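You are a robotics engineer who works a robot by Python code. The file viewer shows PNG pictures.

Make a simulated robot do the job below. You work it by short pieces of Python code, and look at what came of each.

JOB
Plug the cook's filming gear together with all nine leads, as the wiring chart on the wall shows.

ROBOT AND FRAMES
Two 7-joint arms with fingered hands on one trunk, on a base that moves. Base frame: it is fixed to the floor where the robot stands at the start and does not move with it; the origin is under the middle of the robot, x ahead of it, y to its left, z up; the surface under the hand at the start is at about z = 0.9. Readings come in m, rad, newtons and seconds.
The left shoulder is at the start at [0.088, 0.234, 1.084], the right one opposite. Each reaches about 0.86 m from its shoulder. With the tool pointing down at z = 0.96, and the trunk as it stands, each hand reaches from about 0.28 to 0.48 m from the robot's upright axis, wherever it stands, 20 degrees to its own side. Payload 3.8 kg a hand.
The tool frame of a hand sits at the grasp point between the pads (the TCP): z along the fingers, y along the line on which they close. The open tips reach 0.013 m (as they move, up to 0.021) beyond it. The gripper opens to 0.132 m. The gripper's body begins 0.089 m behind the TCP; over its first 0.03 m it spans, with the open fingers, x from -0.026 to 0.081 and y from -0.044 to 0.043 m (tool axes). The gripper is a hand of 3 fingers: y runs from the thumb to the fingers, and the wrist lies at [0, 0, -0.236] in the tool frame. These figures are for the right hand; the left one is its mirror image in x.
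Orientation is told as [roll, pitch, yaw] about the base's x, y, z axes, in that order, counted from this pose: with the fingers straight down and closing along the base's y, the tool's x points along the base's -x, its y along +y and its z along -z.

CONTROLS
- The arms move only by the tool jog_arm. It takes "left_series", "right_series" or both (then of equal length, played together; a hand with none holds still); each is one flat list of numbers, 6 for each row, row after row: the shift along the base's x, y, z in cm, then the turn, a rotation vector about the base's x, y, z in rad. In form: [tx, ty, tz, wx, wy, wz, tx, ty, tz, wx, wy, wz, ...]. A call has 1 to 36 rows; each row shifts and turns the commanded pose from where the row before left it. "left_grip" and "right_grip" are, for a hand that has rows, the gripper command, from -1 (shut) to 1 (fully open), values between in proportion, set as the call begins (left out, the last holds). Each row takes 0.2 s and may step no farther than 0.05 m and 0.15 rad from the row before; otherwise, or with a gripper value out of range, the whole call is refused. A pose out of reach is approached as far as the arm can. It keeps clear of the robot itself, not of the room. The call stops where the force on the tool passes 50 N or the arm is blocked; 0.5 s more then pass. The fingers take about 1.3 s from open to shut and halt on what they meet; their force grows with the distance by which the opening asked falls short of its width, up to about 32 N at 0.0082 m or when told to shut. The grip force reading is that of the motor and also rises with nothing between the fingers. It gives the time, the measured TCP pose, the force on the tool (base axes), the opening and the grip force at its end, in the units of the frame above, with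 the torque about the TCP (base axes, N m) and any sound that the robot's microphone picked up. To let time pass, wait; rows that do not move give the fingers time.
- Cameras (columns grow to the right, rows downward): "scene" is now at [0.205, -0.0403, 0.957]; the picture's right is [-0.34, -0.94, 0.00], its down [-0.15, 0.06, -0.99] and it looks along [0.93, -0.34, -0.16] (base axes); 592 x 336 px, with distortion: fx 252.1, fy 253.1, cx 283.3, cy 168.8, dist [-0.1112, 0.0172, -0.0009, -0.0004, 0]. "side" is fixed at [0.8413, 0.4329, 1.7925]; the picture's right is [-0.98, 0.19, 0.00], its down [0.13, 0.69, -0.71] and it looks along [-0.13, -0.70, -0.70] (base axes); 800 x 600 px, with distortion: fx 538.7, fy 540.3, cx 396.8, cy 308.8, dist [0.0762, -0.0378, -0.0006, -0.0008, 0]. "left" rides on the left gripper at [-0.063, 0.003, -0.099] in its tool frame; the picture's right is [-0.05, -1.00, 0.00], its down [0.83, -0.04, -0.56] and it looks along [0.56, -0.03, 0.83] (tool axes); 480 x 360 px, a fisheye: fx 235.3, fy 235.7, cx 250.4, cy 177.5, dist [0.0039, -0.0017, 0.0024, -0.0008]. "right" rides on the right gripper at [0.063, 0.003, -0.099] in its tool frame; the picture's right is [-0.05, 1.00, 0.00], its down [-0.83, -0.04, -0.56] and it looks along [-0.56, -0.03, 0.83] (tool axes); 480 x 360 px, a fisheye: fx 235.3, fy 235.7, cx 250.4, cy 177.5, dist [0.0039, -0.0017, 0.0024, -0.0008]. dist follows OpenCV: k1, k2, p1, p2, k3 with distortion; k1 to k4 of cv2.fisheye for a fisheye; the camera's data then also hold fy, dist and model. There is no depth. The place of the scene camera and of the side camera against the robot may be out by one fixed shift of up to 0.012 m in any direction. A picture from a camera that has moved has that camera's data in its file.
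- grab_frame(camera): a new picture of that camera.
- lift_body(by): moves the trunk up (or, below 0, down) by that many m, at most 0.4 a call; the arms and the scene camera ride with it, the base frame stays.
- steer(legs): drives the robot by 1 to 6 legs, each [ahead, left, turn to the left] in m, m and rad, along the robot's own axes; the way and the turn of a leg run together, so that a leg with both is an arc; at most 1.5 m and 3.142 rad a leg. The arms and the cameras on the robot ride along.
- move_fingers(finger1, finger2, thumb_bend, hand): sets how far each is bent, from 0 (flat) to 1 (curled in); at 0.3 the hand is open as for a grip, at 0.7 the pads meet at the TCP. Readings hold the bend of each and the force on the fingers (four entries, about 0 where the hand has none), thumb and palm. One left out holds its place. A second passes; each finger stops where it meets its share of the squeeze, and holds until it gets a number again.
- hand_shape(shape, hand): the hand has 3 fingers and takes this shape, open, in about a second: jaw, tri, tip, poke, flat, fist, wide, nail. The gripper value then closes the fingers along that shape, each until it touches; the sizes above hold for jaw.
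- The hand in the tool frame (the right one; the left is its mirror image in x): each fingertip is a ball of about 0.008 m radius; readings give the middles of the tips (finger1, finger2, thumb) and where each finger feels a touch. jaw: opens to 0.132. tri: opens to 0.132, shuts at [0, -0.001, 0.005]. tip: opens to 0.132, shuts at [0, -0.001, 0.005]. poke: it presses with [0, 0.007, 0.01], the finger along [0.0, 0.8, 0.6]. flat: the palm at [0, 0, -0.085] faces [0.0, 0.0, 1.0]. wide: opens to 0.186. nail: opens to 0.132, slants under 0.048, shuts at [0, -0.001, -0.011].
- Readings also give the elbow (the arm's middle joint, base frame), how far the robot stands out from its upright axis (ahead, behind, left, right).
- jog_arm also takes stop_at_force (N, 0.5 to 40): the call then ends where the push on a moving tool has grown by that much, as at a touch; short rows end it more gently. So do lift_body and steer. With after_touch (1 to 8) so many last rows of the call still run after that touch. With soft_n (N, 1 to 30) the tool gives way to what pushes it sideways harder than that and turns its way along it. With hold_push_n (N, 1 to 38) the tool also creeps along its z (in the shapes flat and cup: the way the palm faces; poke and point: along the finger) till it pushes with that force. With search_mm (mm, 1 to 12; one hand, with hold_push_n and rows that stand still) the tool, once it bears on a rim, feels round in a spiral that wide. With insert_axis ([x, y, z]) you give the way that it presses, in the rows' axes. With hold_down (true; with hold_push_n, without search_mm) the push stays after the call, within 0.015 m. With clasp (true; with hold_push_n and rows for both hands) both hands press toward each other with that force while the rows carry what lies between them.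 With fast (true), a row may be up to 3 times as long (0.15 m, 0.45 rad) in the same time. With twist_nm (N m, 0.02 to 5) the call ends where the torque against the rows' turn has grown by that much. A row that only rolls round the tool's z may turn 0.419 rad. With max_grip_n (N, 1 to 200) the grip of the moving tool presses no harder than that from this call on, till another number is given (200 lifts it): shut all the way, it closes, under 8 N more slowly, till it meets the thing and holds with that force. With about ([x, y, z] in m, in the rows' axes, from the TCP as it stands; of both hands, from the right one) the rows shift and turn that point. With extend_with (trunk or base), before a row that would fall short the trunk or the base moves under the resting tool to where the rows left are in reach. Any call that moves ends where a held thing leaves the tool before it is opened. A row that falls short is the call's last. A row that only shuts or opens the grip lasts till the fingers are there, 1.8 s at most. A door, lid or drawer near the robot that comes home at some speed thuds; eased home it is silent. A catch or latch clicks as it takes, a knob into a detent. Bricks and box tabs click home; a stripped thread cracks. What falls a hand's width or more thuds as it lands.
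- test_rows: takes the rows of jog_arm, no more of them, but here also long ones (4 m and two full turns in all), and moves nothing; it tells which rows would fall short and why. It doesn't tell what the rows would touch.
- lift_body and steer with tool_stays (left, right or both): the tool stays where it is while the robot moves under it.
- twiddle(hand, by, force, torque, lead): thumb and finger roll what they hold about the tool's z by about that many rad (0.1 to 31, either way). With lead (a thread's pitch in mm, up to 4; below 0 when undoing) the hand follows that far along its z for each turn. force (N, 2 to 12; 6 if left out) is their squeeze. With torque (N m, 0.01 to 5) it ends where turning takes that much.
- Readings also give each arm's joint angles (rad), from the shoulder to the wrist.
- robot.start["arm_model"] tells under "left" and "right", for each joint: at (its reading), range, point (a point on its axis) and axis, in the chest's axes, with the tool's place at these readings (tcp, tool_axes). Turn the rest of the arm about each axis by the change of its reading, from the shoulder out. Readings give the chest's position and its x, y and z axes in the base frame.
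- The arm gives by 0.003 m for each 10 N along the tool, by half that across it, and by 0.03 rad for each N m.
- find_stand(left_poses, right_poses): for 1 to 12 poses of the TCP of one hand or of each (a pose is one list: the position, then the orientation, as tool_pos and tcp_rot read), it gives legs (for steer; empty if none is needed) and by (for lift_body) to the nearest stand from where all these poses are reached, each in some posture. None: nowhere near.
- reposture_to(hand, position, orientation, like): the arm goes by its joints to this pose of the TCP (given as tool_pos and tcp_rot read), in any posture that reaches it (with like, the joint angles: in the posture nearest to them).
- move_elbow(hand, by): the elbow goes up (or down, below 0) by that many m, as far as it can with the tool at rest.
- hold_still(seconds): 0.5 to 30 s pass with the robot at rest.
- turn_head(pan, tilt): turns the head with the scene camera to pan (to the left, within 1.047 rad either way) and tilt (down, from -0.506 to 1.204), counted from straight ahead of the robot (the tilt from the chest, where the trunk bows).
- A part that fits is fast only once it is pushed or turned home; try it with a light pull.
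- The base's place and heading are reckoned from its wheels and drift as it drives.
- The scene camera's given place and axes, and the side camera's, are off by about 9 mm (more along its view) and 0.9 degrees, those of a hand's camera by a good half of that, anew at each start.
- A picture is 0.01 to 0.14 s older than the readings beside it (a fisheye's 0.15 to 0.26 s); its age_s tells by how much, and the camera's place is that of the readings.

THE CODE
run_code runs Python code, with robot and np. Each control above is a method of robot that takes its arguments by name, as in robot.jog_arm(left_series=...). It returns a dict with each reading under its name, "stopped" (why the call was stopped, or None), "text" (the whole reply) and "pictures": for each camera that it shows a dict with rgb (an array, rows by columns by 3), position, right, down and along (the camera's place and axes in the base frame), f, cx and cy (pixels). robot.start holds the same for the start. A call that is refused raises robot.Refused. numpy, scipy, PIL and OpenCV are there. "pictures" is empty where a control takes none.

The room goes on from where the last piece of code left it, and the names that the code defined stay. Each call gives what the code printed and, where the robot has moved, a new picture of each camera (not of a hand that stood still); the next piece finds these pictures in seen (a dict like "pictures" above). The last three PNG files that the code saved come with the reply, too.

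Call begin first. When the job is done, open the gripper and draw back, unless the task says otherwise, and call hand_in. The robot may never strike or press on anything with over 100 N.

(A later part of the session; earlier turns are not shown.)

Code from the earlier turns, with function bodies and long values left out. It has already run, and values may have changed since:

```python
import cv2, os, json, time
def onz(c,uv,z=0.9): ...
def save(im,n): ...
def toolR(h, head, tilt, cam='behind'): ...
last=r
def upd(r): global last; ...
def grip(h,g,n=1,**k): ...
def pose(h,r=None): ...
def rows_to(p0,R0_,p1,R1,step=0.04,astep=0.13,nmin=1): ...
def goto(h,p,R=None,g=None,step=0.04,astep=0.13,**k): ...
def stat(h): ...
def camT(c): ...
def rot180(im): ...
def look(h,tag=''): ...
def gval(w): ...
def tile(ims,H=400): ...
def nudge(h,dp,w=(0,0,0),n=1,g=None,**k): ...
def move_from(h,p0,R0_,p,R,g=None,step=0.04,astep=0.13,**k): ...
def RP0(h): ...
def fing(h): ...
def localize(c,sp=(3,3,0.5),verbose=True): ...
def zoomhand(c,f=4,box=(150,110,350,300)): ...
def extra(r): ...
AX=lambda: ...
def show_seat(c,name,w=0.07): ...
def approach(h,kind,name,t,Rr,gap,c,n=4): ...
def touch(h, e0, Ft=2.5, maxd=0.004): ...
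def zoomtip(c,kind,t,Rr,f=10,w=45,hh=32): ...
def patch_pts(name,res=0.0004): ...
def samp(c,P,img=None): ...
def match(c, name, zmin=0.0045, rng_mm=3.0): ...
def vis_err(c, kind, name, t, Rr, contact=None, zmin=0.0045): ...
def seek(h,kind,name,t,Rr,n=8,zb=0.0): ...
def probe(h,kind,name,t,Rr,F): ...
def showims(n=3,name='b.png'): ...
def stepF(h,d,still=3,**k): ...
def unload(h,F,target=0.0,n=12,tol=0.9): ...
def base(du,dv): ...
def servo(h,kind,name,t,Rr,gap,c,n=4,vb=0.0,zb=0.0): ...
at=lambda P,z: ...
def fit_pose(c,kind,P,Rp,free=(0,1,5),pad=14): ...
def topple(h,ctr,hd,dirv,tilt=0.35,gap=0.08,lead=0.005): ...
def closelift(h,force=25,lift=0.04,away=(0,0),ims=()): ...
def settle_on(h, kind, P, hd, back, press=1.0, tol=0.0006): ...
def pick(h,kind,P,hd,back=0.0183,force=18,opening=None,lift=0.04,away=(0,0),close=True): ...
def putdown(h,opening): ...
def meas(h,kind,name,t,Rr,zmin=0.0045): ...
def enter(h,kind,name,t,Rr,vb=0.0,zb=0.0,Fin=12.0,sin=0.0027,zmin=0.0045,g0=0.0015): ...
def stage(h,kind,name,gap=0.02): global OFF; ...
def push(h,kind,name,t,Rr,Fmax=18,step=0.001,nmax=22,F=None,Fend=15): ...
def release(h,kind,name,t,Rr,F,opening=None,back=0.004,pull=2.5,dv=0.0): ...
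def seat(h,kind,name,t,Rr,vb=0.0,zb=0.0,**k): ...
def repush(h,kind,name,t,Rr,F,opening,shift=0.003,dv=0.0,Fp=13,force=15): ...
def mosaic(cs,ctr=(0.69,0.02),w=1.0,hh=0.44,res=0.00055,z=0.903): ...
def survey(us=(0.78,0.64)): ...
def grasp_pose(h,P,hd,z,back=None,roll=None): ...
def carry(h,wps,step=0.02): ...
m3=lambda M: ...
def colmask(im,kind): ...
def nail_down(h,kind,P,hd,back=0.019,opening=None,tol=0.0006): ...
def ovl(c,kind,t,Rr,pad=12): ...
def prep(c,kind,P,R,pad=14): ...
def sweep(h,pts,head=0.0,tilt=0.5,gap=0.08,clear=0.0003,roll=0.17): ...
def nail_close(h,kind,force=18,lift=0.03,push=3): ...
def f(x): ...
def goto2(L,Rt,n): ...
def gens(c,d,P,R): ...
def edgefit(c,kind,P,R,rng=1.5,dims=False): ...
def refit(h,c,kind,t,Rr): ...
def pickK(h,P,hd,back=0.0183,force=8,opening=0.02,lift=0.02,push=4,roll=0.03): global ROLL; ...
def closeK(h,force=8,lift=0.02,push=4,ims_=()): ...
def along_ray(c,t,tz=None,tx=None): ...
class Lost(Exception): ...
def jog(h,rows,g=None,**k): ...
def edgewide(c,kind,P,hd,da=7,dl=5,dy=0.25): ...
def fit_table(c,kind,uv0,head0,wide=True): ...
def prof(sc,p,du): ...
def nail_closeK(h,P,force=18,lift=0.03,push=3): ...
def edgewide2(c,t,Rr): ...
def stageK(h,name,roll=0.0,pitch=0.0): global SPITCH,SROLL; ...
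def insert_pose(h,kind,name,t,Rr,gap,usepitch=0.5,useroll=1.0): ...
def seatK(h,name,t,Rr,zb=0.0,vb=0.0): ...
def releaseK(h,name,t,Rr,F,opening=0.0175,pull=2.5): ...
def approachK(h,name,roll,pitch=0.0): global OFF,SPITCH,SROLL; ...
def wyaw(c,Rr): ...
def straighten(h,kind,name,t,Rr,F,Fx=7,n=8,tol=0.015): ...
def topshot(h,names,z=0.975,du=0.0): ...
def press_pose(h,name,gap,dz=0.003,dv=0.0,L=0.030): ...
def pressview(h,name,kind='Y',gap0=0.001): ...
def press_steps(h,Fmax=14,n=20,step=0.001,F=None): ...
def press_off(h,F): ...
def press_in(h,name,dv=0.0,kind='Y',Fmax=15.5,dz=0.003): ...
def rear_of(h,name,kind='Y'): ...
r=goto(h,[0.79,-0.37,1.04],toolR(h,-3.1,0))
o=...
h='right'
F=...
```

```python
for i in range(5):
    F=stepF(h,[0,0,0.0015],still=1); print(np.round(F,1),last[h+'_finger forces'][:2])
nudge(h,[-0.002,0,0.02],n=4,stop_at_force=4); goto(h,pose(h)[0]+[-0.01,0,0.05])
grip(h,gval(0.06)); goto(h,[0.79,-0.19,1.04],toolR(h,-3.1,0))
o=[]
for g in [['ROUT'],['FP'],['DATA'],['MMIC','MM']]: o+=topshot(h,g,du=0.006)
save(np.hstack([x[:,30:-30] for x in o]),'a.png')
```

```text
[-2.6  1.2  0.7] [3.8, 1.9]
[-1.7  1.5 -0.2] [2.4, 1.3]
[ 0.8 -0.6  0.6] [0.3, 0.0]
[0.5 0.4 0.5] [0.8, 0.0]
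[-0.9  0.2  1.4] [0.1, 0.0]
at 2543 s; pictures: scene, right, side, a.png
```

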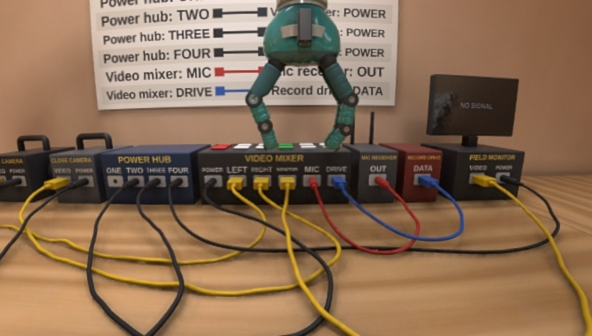

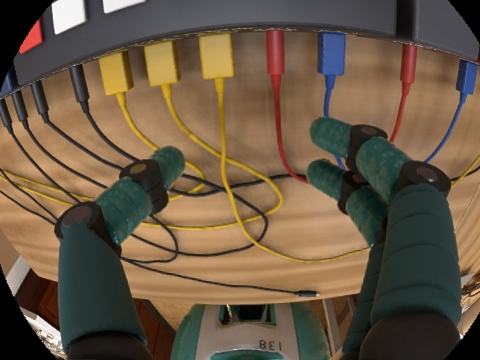

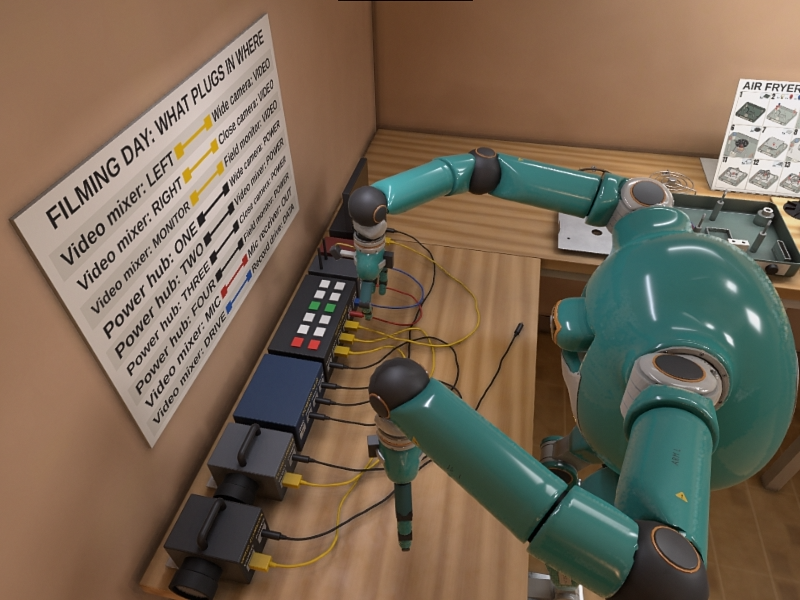

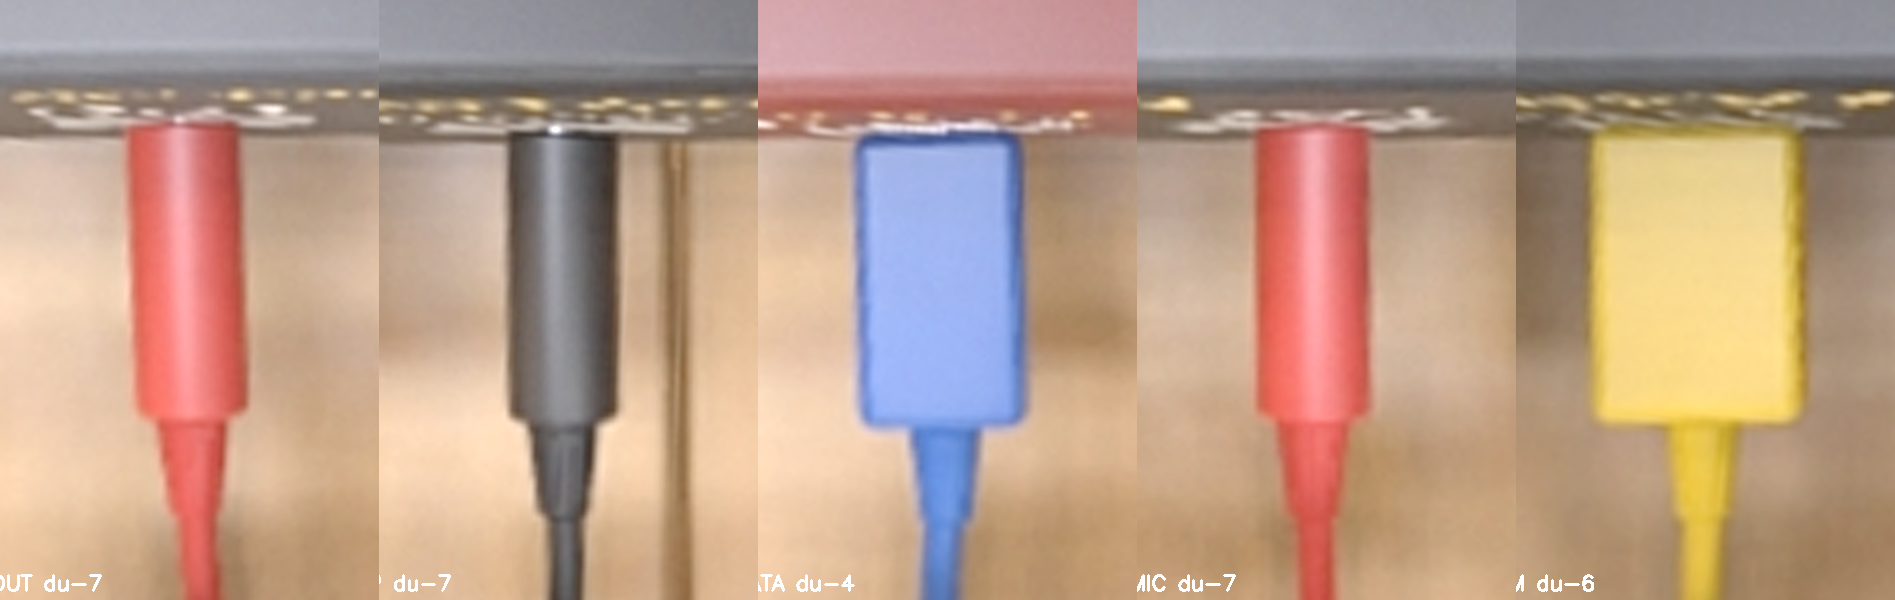

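```python
goto(h,[0.79,-0.20,1.03],toolR(h,-1.57,0))
F=press_in(h,'DATA',dv=0.0002,kind='B',Fmax=13)
if F is not None: press_off(h,F)
goto(h,[0.66,-0.25,1.05],toolR(h,-1.7,0)); upd(robot.hand_shape(shape='nail',hand=h)); grip(h,gval(0.03))
goto('left',[0.60,0.30,1.08],toolR('left',0.3,0)); stat('left'); stat('right')
```

```text
right p [ 0.783  -0.2662  0.9483] z-axis [ 0.    -0.001 -1.   ] x-axis [-0.0148  0.9999 -0.001 ] F [-0.5921 -0.1392  0.    ] gap 0.131 q [1.576, 1.136, -1.127, 1.707, 1.609, -1.609, 0.909]
target [ 0.7826 -0.265   0.9479]
tips u [858. 857.] v -265.4 z 944.5 F [-0.4  0.4  0.2] ff [0.6, 0.0] 0.1
tips u [857.8 856.8] v -264.3 z 944.3 F [-0.6  0.3  0.2] ff [0.5, 0.0] 0.1
tips u [859.4 860.4] v -266.9 z 943.4 F [-0.6  1.1 -0.2] ff [1.2, 0.1] 0.1
tips u [857.9 858.9] v -265.5 z 943.1 F [-2.1  0.6  0.8] ff [3.0, 0.0] 0.0
tips u [858. 859.] v -265.5 z 943.1 F [-2.7  0.8  0.7] ff [3.1, 0.0] 0.1
tips u [858.7 859.6] v -265.6 z 943.0 F [-5.1  0.9  1.2] ff [5.7, 0.0] 0.0
tips u [858.7 860. ] v -265.2 z 942.7 F [-5.8  0.8  0.9] ff [6.4, 0.3] 0.1
tips u [860.3 860. ] v -265.8 z 943.6 F [-7.3  1.1  1.5] ff [7.9, 0.0] 0.1
tips u [858.3 859.7] v -266.2 z 943.5 F [-9.5  0.7  1.7] ff [9.0, 0.6] 0.1
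tips u [859.5 861.2] v -265.1 z 943.4 F [-12.2   0.4   3.2] ff [12.3, 1.4] 0.1
tips u [859.3 861. ] v -265.3 z 941.8 F [-14.7  -0.3   2.2] ff [14.4, 2.6] 0.0
left p [0.5977 0.3008 1.0804] z-axis [ 0.0055  0.0058 -1.    ] x-axis [0.9575 0.2883 0.007 ] F [0.4076 0.062  0.4   ] gap 0.1302 q [1.911, 1.894, -1.223, 2.244, 2.042, -1.689, -0.457]
right p [ 0.6581 -0.2514  1.0479] z-axis [-0.0035 -0.0036 -1.    ] x-axis [ 0.1298  0.9915 -0.004 ] F [-0.0771  0.1845 -0.1   ] gap 0.0299 q [1.716, 1.339, -0.988, 2.143, 1.894, -1.735, 1.377]
at 2574 s; pictures: scene, right, left, side, a.png
```

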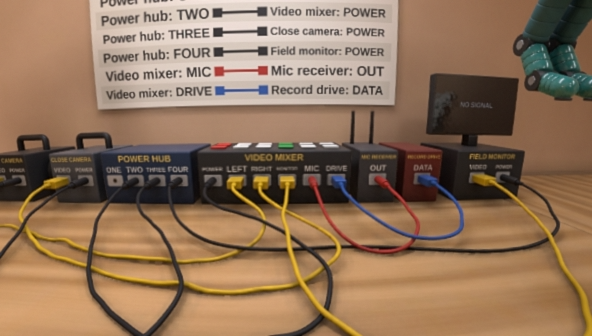

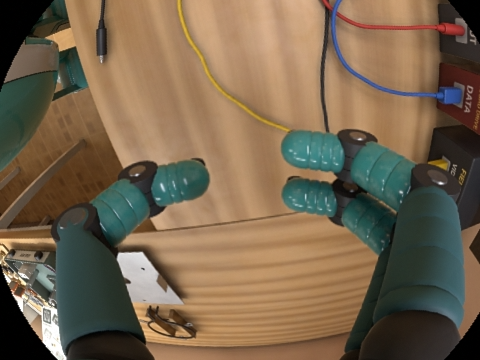

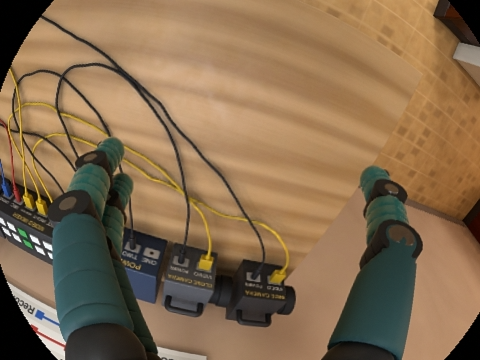

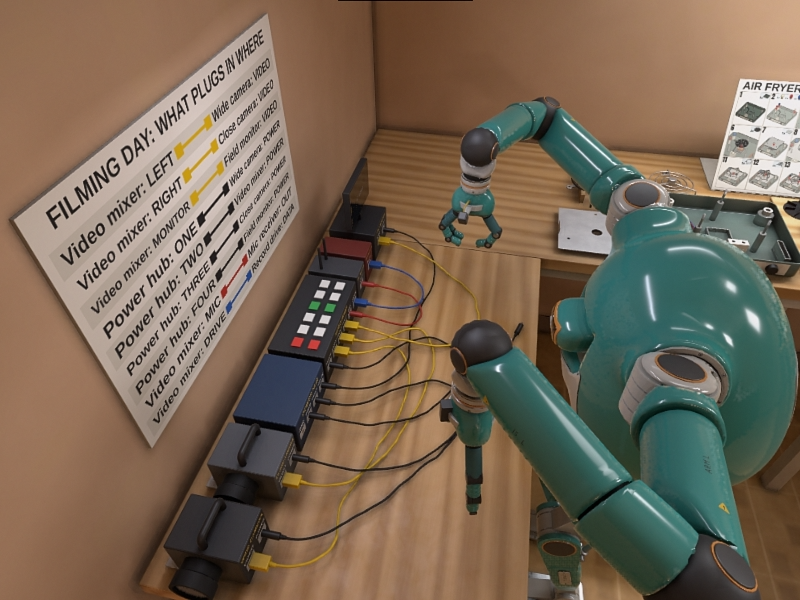

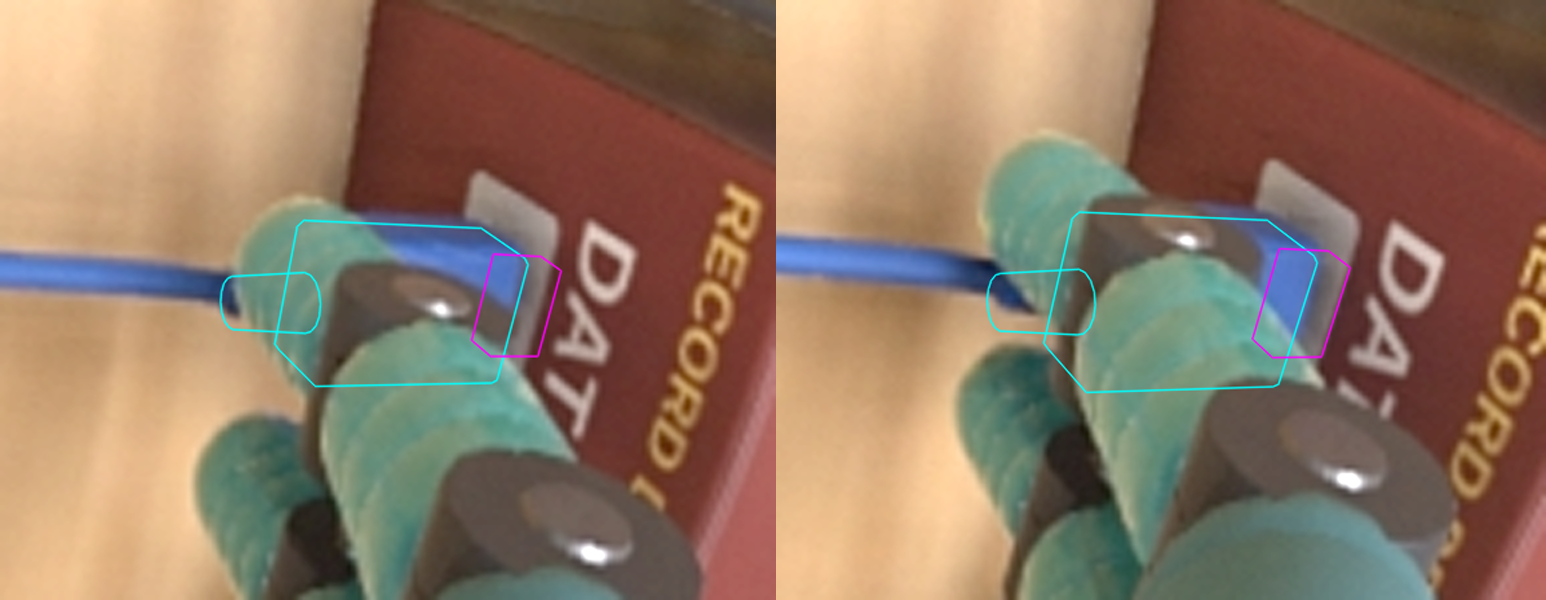

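```python
c=look('right')
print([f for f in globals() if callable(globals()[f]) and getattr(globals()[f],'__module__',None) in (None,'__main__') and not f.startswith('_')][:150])
r=robot.turn_head(pan=1.04,tilt=0.3); s_=robot.grab_frame(camera='scene')['pictures']['scene']; save(s_['rgb'],'a.png'); print(r['text'][:1500])
r=robot.turn_head(pan=0.04,tilt=0.16) if False else None
```

```text
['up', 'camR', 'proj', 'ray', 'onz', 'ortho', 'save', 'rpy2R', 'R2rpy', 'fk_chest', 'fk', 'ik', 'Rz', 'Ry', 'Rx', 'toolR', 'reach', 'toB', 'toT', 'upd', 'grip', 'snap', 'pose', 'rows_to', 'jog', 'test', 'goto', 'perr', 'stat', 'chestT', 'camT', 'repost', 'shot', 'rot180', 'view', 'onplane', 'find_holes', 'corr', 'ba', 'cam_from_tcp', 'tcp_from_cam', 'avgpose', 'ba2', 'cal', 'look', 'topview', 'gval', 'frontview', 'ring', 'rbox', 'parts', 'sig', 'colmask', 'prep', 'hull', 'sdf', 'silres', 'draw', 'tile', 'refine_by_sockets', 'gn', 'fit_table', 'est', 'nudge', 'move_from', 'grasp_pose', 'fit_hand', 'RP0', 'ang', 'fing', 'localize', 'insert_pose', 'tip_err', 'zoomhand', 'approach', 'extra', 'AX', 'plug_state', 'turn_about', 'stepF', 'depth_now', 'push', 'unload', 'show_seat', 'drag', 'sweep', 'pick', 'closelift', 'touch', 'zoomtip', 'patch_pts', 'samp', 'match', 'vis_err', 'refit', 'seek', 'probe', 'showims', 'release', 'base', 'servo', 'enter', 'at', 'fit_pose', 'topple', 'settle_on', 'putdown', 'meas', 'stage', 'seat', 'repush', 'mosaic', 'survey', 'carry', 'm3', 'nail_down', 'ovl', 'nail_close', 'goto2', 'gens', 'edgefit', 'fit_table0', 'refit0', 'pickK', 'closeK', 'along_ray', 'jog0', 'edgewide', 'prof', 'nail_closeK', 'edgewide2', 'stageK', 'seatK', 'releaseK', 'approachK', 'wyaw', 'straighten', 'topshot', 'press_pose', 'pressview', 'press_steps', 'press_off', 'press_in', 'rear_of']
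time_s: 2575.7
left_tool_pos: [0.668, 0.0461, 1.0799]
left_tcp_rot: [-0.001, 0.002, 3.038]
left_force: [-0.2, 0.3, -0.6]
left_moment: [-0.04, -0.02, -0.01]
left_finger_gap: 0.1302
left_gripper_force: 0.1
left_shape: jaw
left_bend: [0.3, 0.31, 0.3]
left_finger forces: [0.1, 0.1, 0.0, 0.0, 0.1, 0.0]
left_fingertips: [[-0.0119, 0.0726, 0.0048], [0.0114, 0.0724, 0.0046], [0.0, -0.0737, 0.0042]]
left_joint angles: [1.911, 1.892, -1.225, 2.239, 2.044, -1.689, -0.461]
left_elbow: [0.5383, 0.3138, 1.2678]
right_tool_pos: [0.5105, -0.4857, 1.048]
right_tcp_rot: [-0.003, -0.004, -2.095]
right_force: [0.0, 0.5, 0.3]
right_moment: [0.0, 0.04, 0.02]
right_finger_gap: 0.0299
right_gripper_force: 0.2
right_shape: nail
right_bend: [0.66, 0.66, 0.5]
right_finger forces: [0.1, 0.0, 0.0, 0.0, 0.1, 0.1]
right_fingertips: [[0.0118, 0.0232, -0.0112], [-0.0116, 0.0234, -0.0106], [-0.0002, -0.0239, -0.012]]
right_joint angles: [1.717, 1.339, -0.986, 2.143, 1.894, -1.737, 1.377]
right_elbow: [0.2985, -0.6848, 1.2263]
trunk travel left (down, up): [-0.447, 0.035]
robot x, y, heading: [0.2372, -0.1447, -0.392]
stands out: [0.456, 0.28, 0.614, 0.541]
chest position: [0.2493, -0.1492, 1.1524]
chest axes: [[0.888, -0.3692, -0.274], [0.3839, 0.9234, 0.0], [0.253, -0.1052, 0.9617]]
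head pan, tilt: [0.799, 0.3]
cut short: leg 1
at 2576 s; pictures: scene, side, a.png
```

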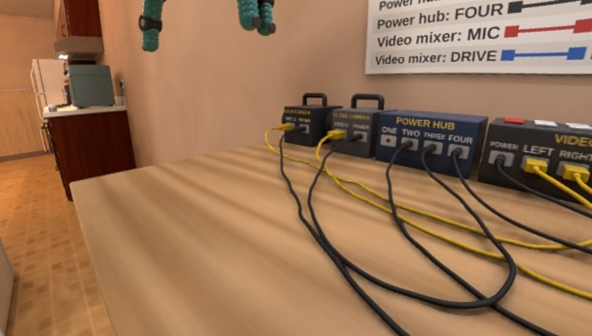

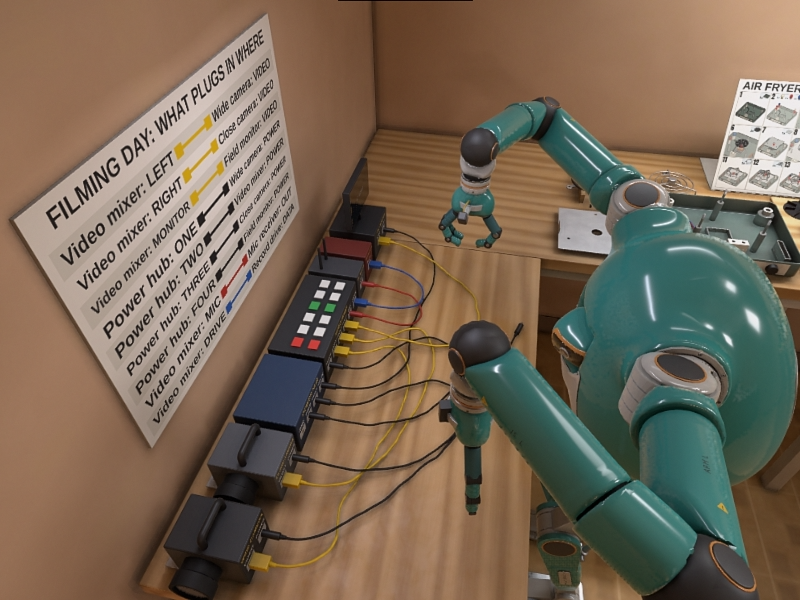

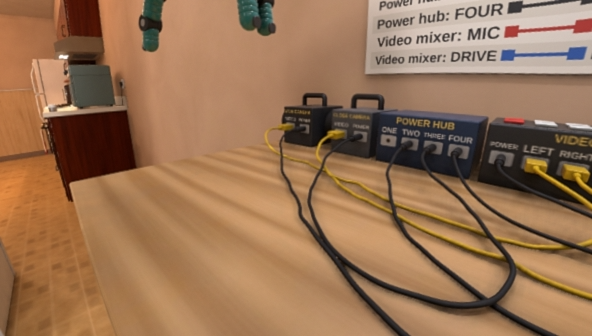

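```python
print(robot.start.get('head pan, tilt'))
sc=camT(s_); 
for uv in [(14,283),(3,335)]: print('scene floor',uv,onz(sc,uv,0.0))
upd(robot.turn_head(pan=0.04,tilt=0.05))
print('plug',onz(c,(102,55),0.9064),onz(c,(102,28),0.9064))
goto('left',[0.58,0.42,1.10],toolR('left',1.7,0.6)); cl=look('left'); save(cv2.resize(rot180(cl['rgb']),None,fx=2.5,fy=2.5),'a.png')
```

```text
[-0.351, 0.166]
scene floor (14, 283) [[0.0229 1.8999 0.    ]]
scene floor (3, 335) [[0.0148 1.4623 0.    ]]
plug [[ 0.514  -0.1679  0.9064]] [[ 0.5234 -0.1391  0.9064]]
at 2582 s; pictures: scene, left, side, a.png
```

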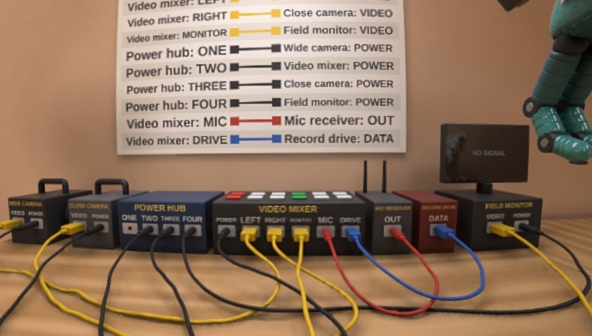

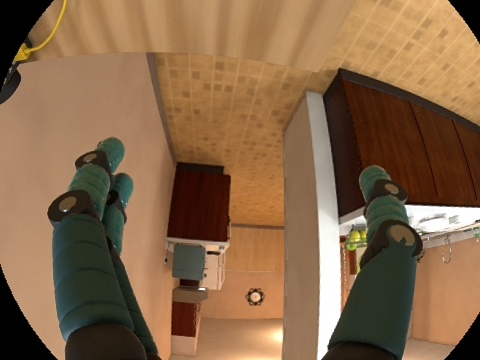

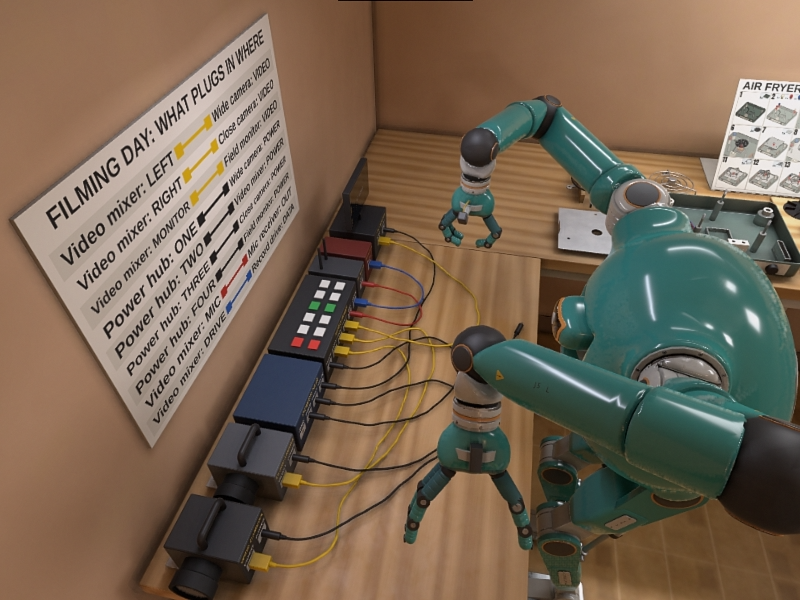

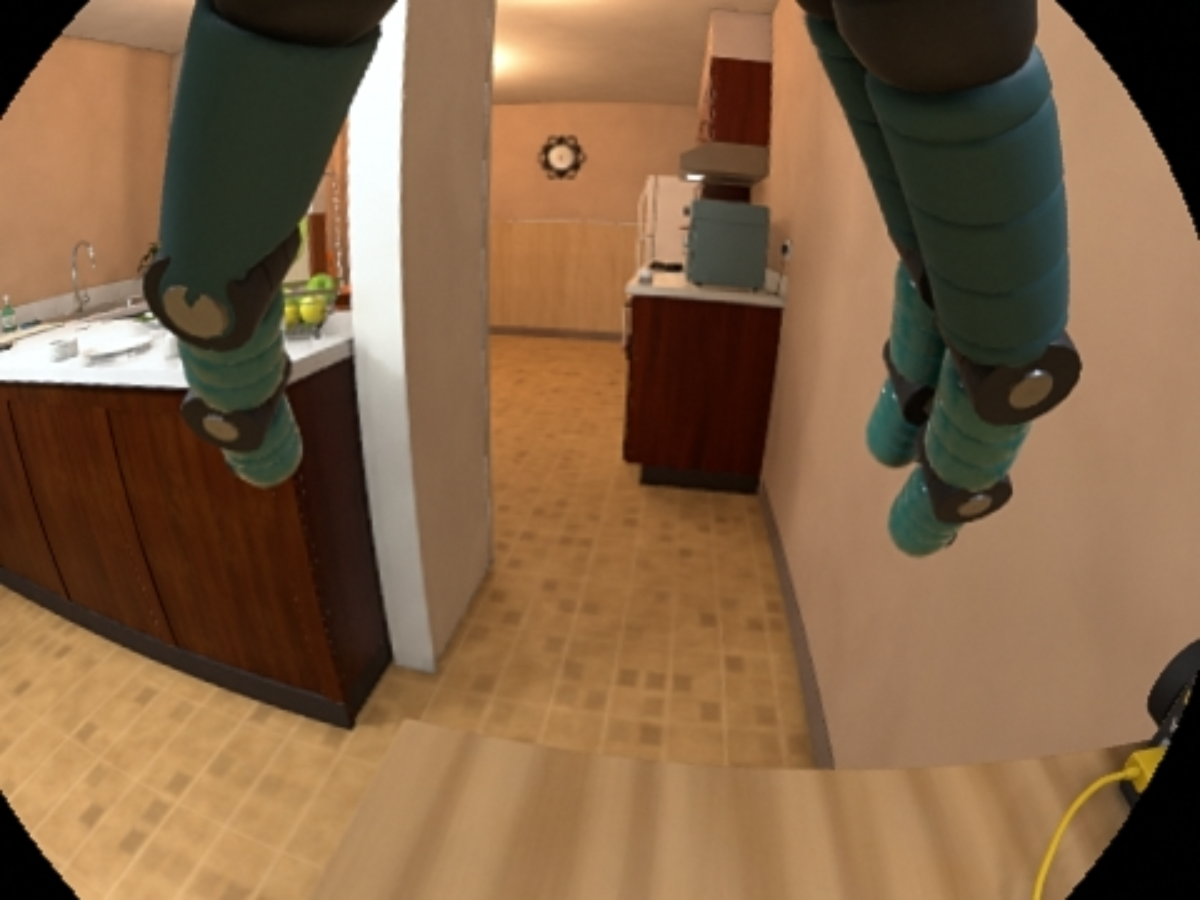

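```python
print('counter',onz(cl,(339,69),0.0),onz(cl,(306,91),0.0))
sd=camT(robot.grab_frame(camera='side')['pictures']['side'])
for uv in [(560,548),(556,452),(560,590)]: print(uv,[np.round(onz(sd,uv,z)[0],3) for z in (0.1,0.2,0.3)])
goto('left',[0.58,0.42,1.10],toolR('left',1.2,0)); r=goto('left',[0.47,0.62,1.05],toolR('left',0.6,0)); print(r['stopped'])
r=goto('left',[0.45,0.66,0.98],toolR('left',-1.2,0)); print(r['stopped']); stat('left'); cl=look('left'); save(cv2.resize(rot180(cl['rgb']),None,fx=2.5,fy=2.5),'a.png')
```

```text
counter [[-0.0948  1.1634  0.    ]] [[0.0338 1.4286 0.    ]]
(560, 548) [array([ 0.263, -0.048,  0.1  ]), array([ 0.284, -0.003,  0.2  ]), array([0.304, 0.043, 0.3  ])]
(556, 452) [array([ 0.273, -0.379,  0.1  ]), array([ 0.293, -0.314,  0.2  ]), array([ 0.313, -0.249,  0.3  ])]
(560, 590) [array([0.265, 0.072, 0.1  ]), array([0.285, 0.11 , 0.2  ]), array([0.306, 0.149, 0.3  ])]
None
None
left p [0.4516 0.656  0.9892] z-axis [-0.0007 -0.0042 -1.    ] x-axis [ 0.5869 -0.8097  0.003 ] F [-0.208   0.2382  0.7   ] gap 0.1302 q [2.171, 2.475, -1.892, 1.555, 1.641, -1.667, -3.014]
at 2590 s; pictures: scene, left, side, a.png
```

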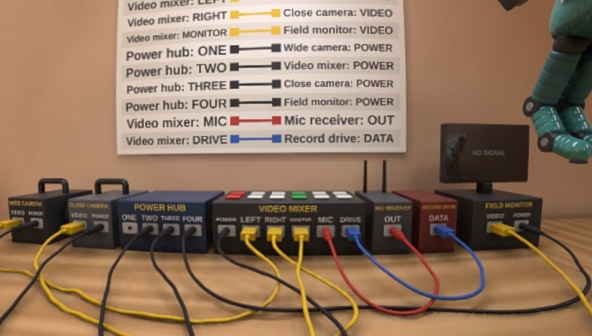

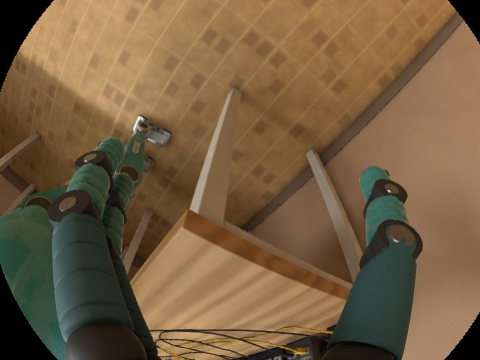

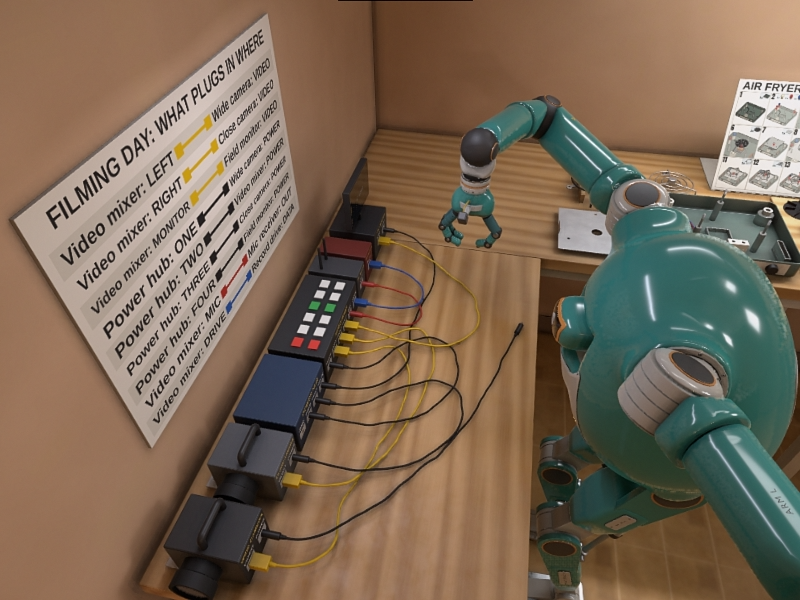

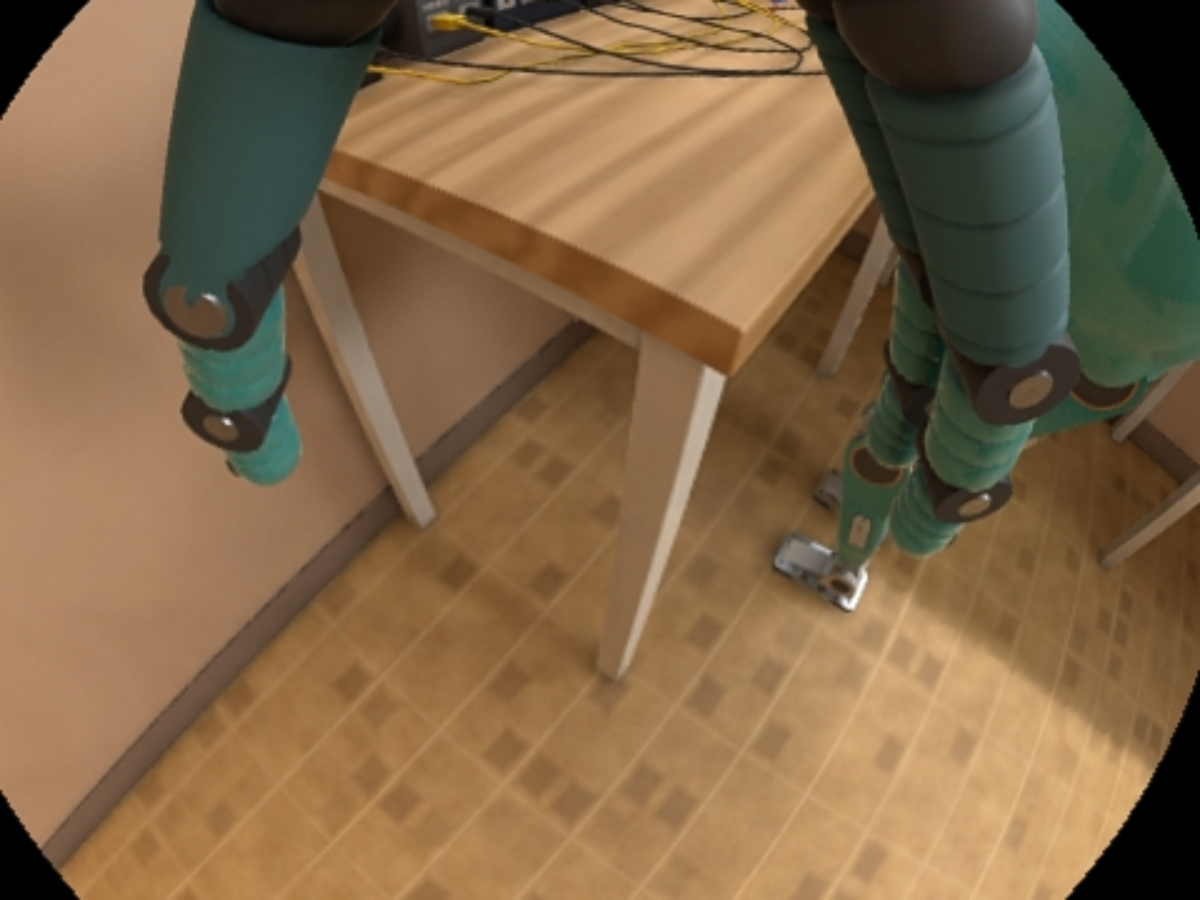

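```python
for nm,uv,z in [('leg',(233,88),0),('leg2',(240,93),0),('toe1',(170,133),0.02),('toe2',(163,146),0.02),('heel',(139,116),0.02)]: print(nm,np.round(onz(cl,uv,z)[0],3))
goto('left',[0.47,0.62,1.07],toolR('left',0.3,0)); goto('left',[0.62,0.30,1.08],toolR('left',0.3,0)); stat('left'); print(last['stands out'])
```

```text
leg [0.496 0.477 0.   ]
leg2 [0.536 0.478 0.   ]
toe1 [0.375 0.107 0.02 ]
toe2 [0.38  0.018 0.02 ]
heel [0.189 0.089 0.02 ]
left p [0.618  0.2988 1.0769] z-axis [ 0.002   0.0069 -1.    ] x-axis [0.9549 0.2969 0.004 ] F [-1.2547  0.6677 -0.6   ] gap 0.1302 q [1.89, 1.826, -1.241, 2.183, 2.007, -1.681, -0.452]
[0.456, 0.28, 0.61, 0.541]
at 2594 s; pictures: scene, left, side
```

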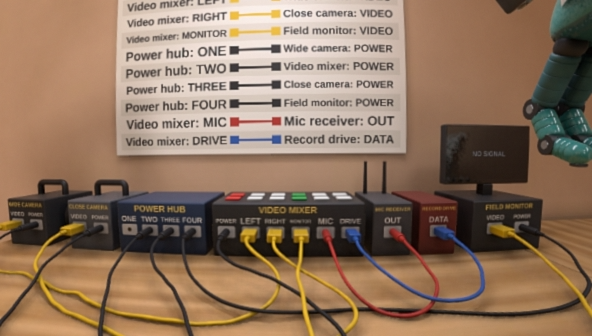

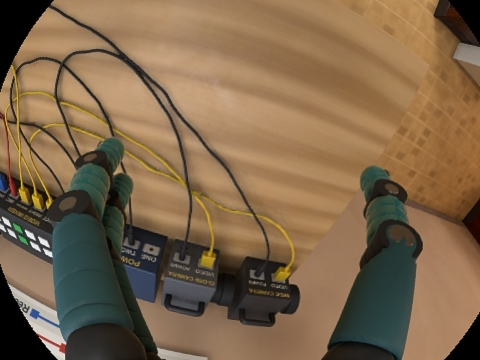

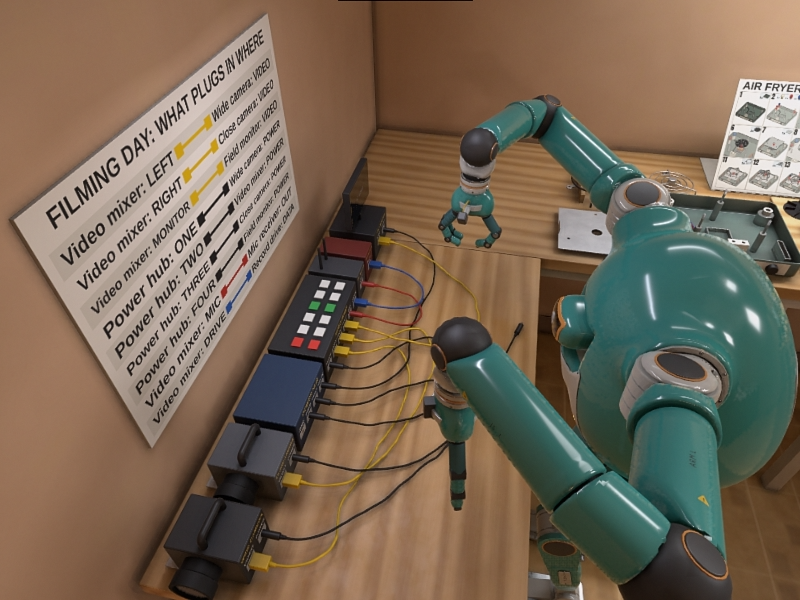

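```python
b=base(0.0,0.36); stat('left'); stat('right')
h='right'; ROLL=0
goto(h,[0.62,-0.10,1.02],toolR(h,-1.8,0)); r=goto(h,[0.521,-0.148,0.98],toolR(h,-1.886,0)); print(r['stopped'],extra(r)); stat(h); c=look(h)
P,hd,im=fit_table(c,'K',[0.514,-0.168],-1.886); print(P,hd); save(tile([zoomhand(c),im],600),'a.png')
```

```text
base stopped in leg 1: the robot was blocked (the scanner: something stands in the base's way); the commanded pose is now the measured one [0.277  0.2607 0.    ] -0.383
left p [0.6147 0.6066 1.0773] z-axis [ 0.0019  0.0038 -1.    ] x-axis [0.9528 0.3035 0.003 ] F [ 0.1694 -0.1459  0.1   ] gap 0.1302 q [1.89, 1.829, -1.241, 2.185, 2.007, -1.679, -0.457]
right p [0.6585 0.058  1.0485] z-axis [-0.0035 -0.0036 -1.    ] x-axis [ 0.1189  0.9929 -0.004 ] F [0.1996 0.3002 0.6   ] gap 0.0299 q [1.724, 1.34, -1.012, 2.142, 1.892, -1.721, 1.372]
None ["right joints allow a turn about the tool's z of: [2.269, -3.84]", 'stops so far: 1']
right p [ 0.5239 -0.1476  0.9779] z-axis [-0.0006  0.0013 -1.    ] x-axis [0.3053 0.9523 0.001 ] F [ 0.577  -0.0839 -0.5   ] gap 0.0299 q [1.379, 2.32, -1.229, 2.456, 1.901, -1.237, 0.796]
[ 0.5147 -0.1676  0.9064] -1.8632326047415997
at 2604 s; pictures: scene, right, left, side, a.png
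```

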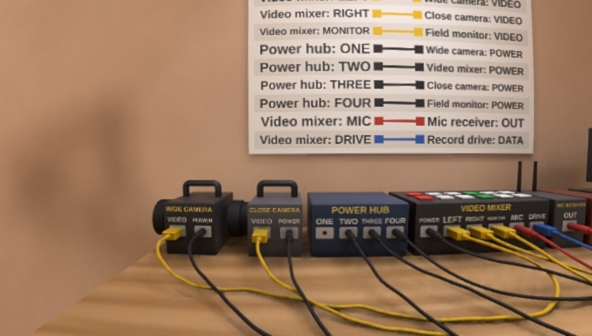

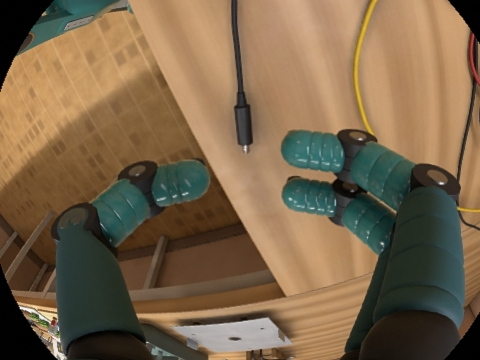

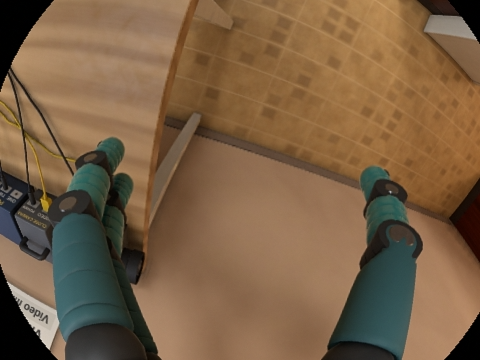

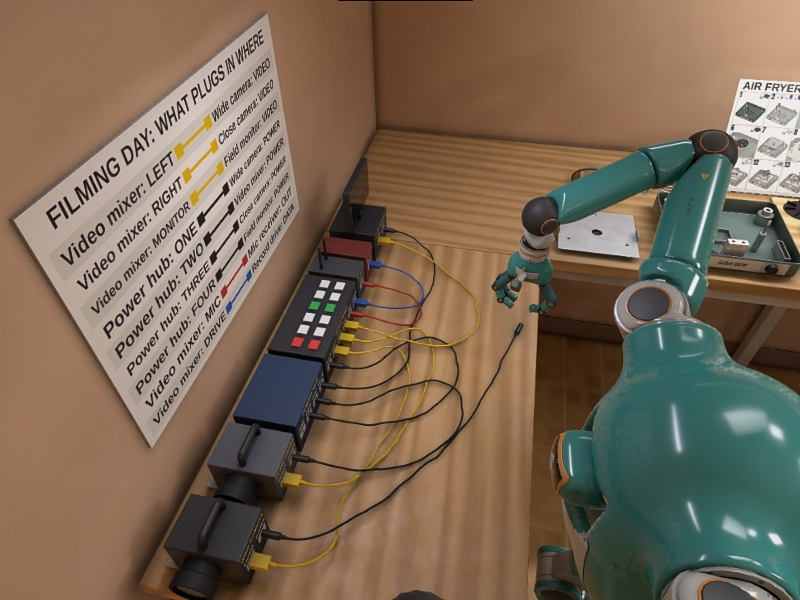

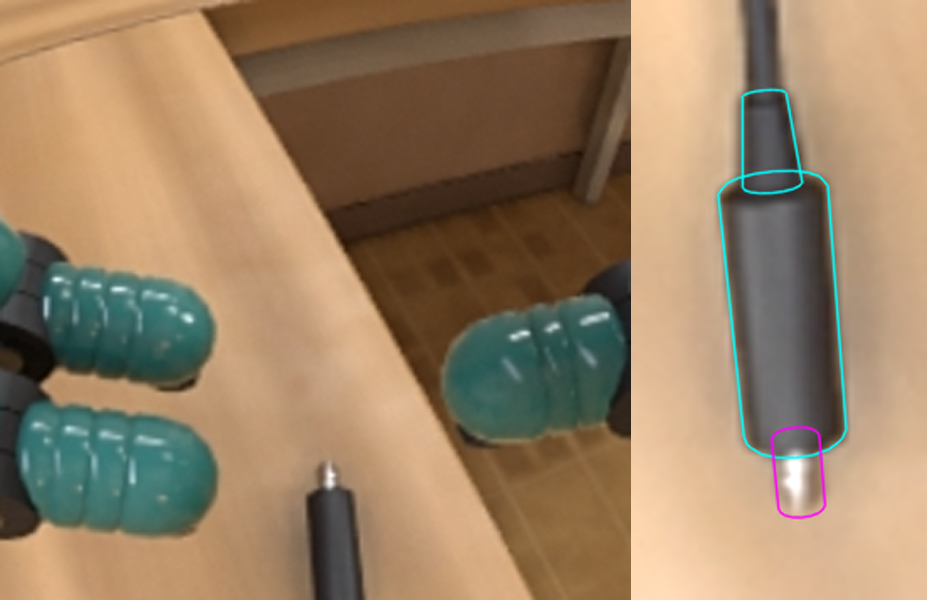

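```python
p,R=grasp_pose(h,P,hd,0.895,0.019); p0,Rc=pose(h)
r=robot.test_rows(right_series=list(np.ravel(rows_to(p0,Rc,p,R,0.02,0.13)))); print(r['text'][:400])
SROLL,SPITCH=-0.10,0.03
tt=np.array([-0.019,-0.0015,-0.009]); p2,R2=insert_pose(h,'K','H1',tt,RP0(h),-0.015); print(p2,R2, RP0(h))
rows=list(rows_to(p0,Rc,[0.75,0.1,1.0],toolR(h,0,0),0.06,0.2))+list(rows_to(np.array([0.75,0.1,1.0]),toolR(h,0,0),p2,R2,0.04,0.13))
r=robot.test_rows(right_series=list(np.ravel(rows))); print(r['text'][:400])
```

```text
every row is in reach
right fingertips at the last pose, as now bent (base frame): [[0.444, -0.341, 0.906], [0.429, -0.36, 0.906], [0.4, -0.321, 0.906]]
[0.8791 0.2278 0.9317] [[-0.9995 -0.0135 -0.0288]
 [-0.0106  0.9949 -0.1001]
 [ 0.03   -0.0998 -0.9946]] [[-1.  0.  0.]
 [ 0.  1.  0.]
 [ 0.  0. -1.]]
every row is in reach
right fingertips at the last pose, as now bent (base frame): [[0.894, -0.1, 0.94], [0.916, -0.11, 0.939], [0.888, -0.148, 0.945]]
at 2604 s; pictures: scene, side
```

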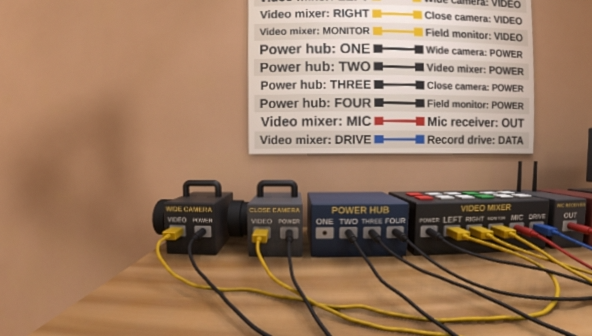

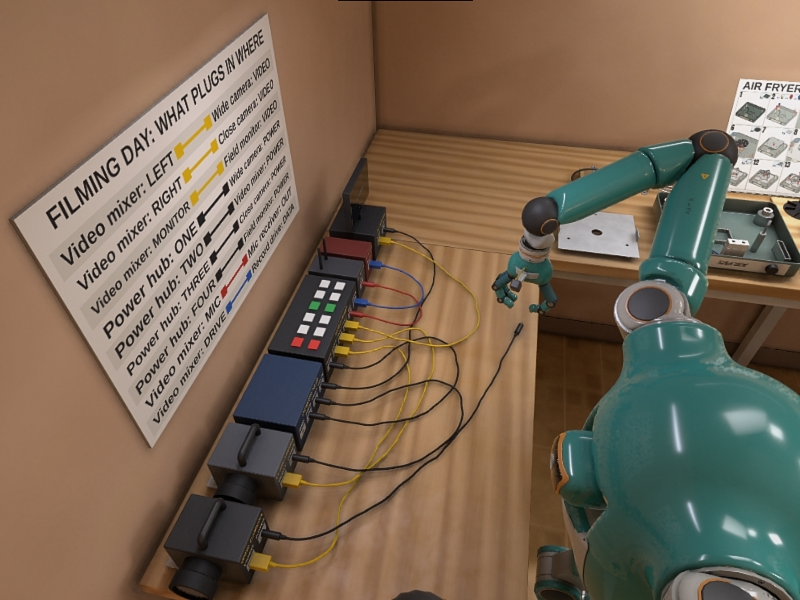

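```python
Pk,hdk=P.copy(),hd
goto(h,[0.66,-0.05,1.03],toolR(h,-1.0,0)); goto(h,[0.80,0.20,1.0],toolR(h,0,0),g=gval(0.03)); c=look(h); off=localize(c)
if off is not None: OFF=np.r_[off[:2],0]
SROLL,SPITCH=-0.10,0.03
grip(h,gval(0.006)); fing(h)
p2,R2=insert_pose(h,'K','H1',tt,RP0(h),-0.006); goto(h,p2+[-0.01,0,0.03],R2,step=0.02); c=look(h); off=localize(c)
if off is not None: OFF=np.r_[off[:2],0]
p2,R2=insert_pose(h,'K','H1',tt,RP0(h),-0.006); move_from(h,c['tcp'],c['R'],p2+[0,0,0.014],R2,step=0.005,stop_at_force=2)
for i in range(18):
    F=stepF(h,[0,0,-0.001],still=1); p=pose(h)[0]; ff=last[h+'_finger forces']; print(np.round((p-p2)*1000,1),np.round(F,1),ff)
    if max(ff[0],ff[1],ff[4])>0.8 or F[2]>2: break
c=look(h); s_=robot.grab_frame(camera='scene')['pictures']['scene']
save(tile([cv2.resize(s_['rgb'][130:280,240:420],None,fx=5,fy=5,interpolation=cv2.INTER_CUBIC),cv2.resize(rot180(c['rgb'][90:320,60:440]),None,fx=3,fy=3,interpolation=cv2.INTER_CUBIC)],680),'a.png'); print(last.get(h+'_touch'),[k for k in last if h in k])
```

```text
seen ['H1'] off [-2.8463  2.3558 -0.0348] rot [0.0319 0.0475 0.1482] res 0.004762635913976965
right gap 0.0066 gf 0.0 ff [0.1, 0.1, 0.0, 0.0, 0.0, 0.1] tips [[0.0115, 0.0115, -0.0119], [-0.0121, 0.0106, -0.0108], [0.0009, -0.0122, -0.0119]] F [ 0.3623 -0.6073 -0.9   ] M [0.   0.   0.03]
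    ['stops so far: 1']
[ 0.6  1.3 14.8] [-0.3 -0.   0.3] [0.1, 0.1, 0.1, 0.0, 0.0, 0.0]
    ['stops so far: 1']
[ 0.1  1.  12.5] [-0.6  0.3 -0.2] [0.1, 0.1, 0.0, 0.0, 0.0, 0.0]
    ['stops so far: 1']
[-0.2 -0.2 11.8] [-0.9  0.3  0.1] [0.0, 0.1, 0.1, 0.1, 0.0, 0.0]
    ['stops so far: 1']
[-0.5  0.5 10. ] [-1.5  0.3  0.1] [0.1, 0.0, 0.0, 0.1, 0.1, 0.0]
    ['stops so far: 1']
[ 0.5 -0.9  9.7] [ 0.4 -0.7 -0.3] [0.0, 0.0, 0.0, 0.1, 0.1, 0.0]
    ['stops so far: 1']
[ 0.1 -0.7  8.9] [-0.2 -0.1 -0.3] [0.1, 0.0, 0.1, 0.0, 0.0, 0.1]
    ['stops so far: 1']
[ 1.6 -0.2  6.4] [-0.5 -0.4  0.6] [0.0, 0.9, 0.1, 0.1, 0.0, 0.0]
[None, [-0.0208, 0.049, -0.0482], None] ['right_tool_pos', 'right_tcp_rot', 'right_force', 'right_mean force', 'right_moment', 'right_finger_gap', 'right_gripper_force', 'right_shape', 'right_bend', 'right_finger forces', 'right_fingertips', 'right_touch', 'right_joint angles', 'right_elbow']
at 2617 s; pictures: scene, right, side, a.png
```

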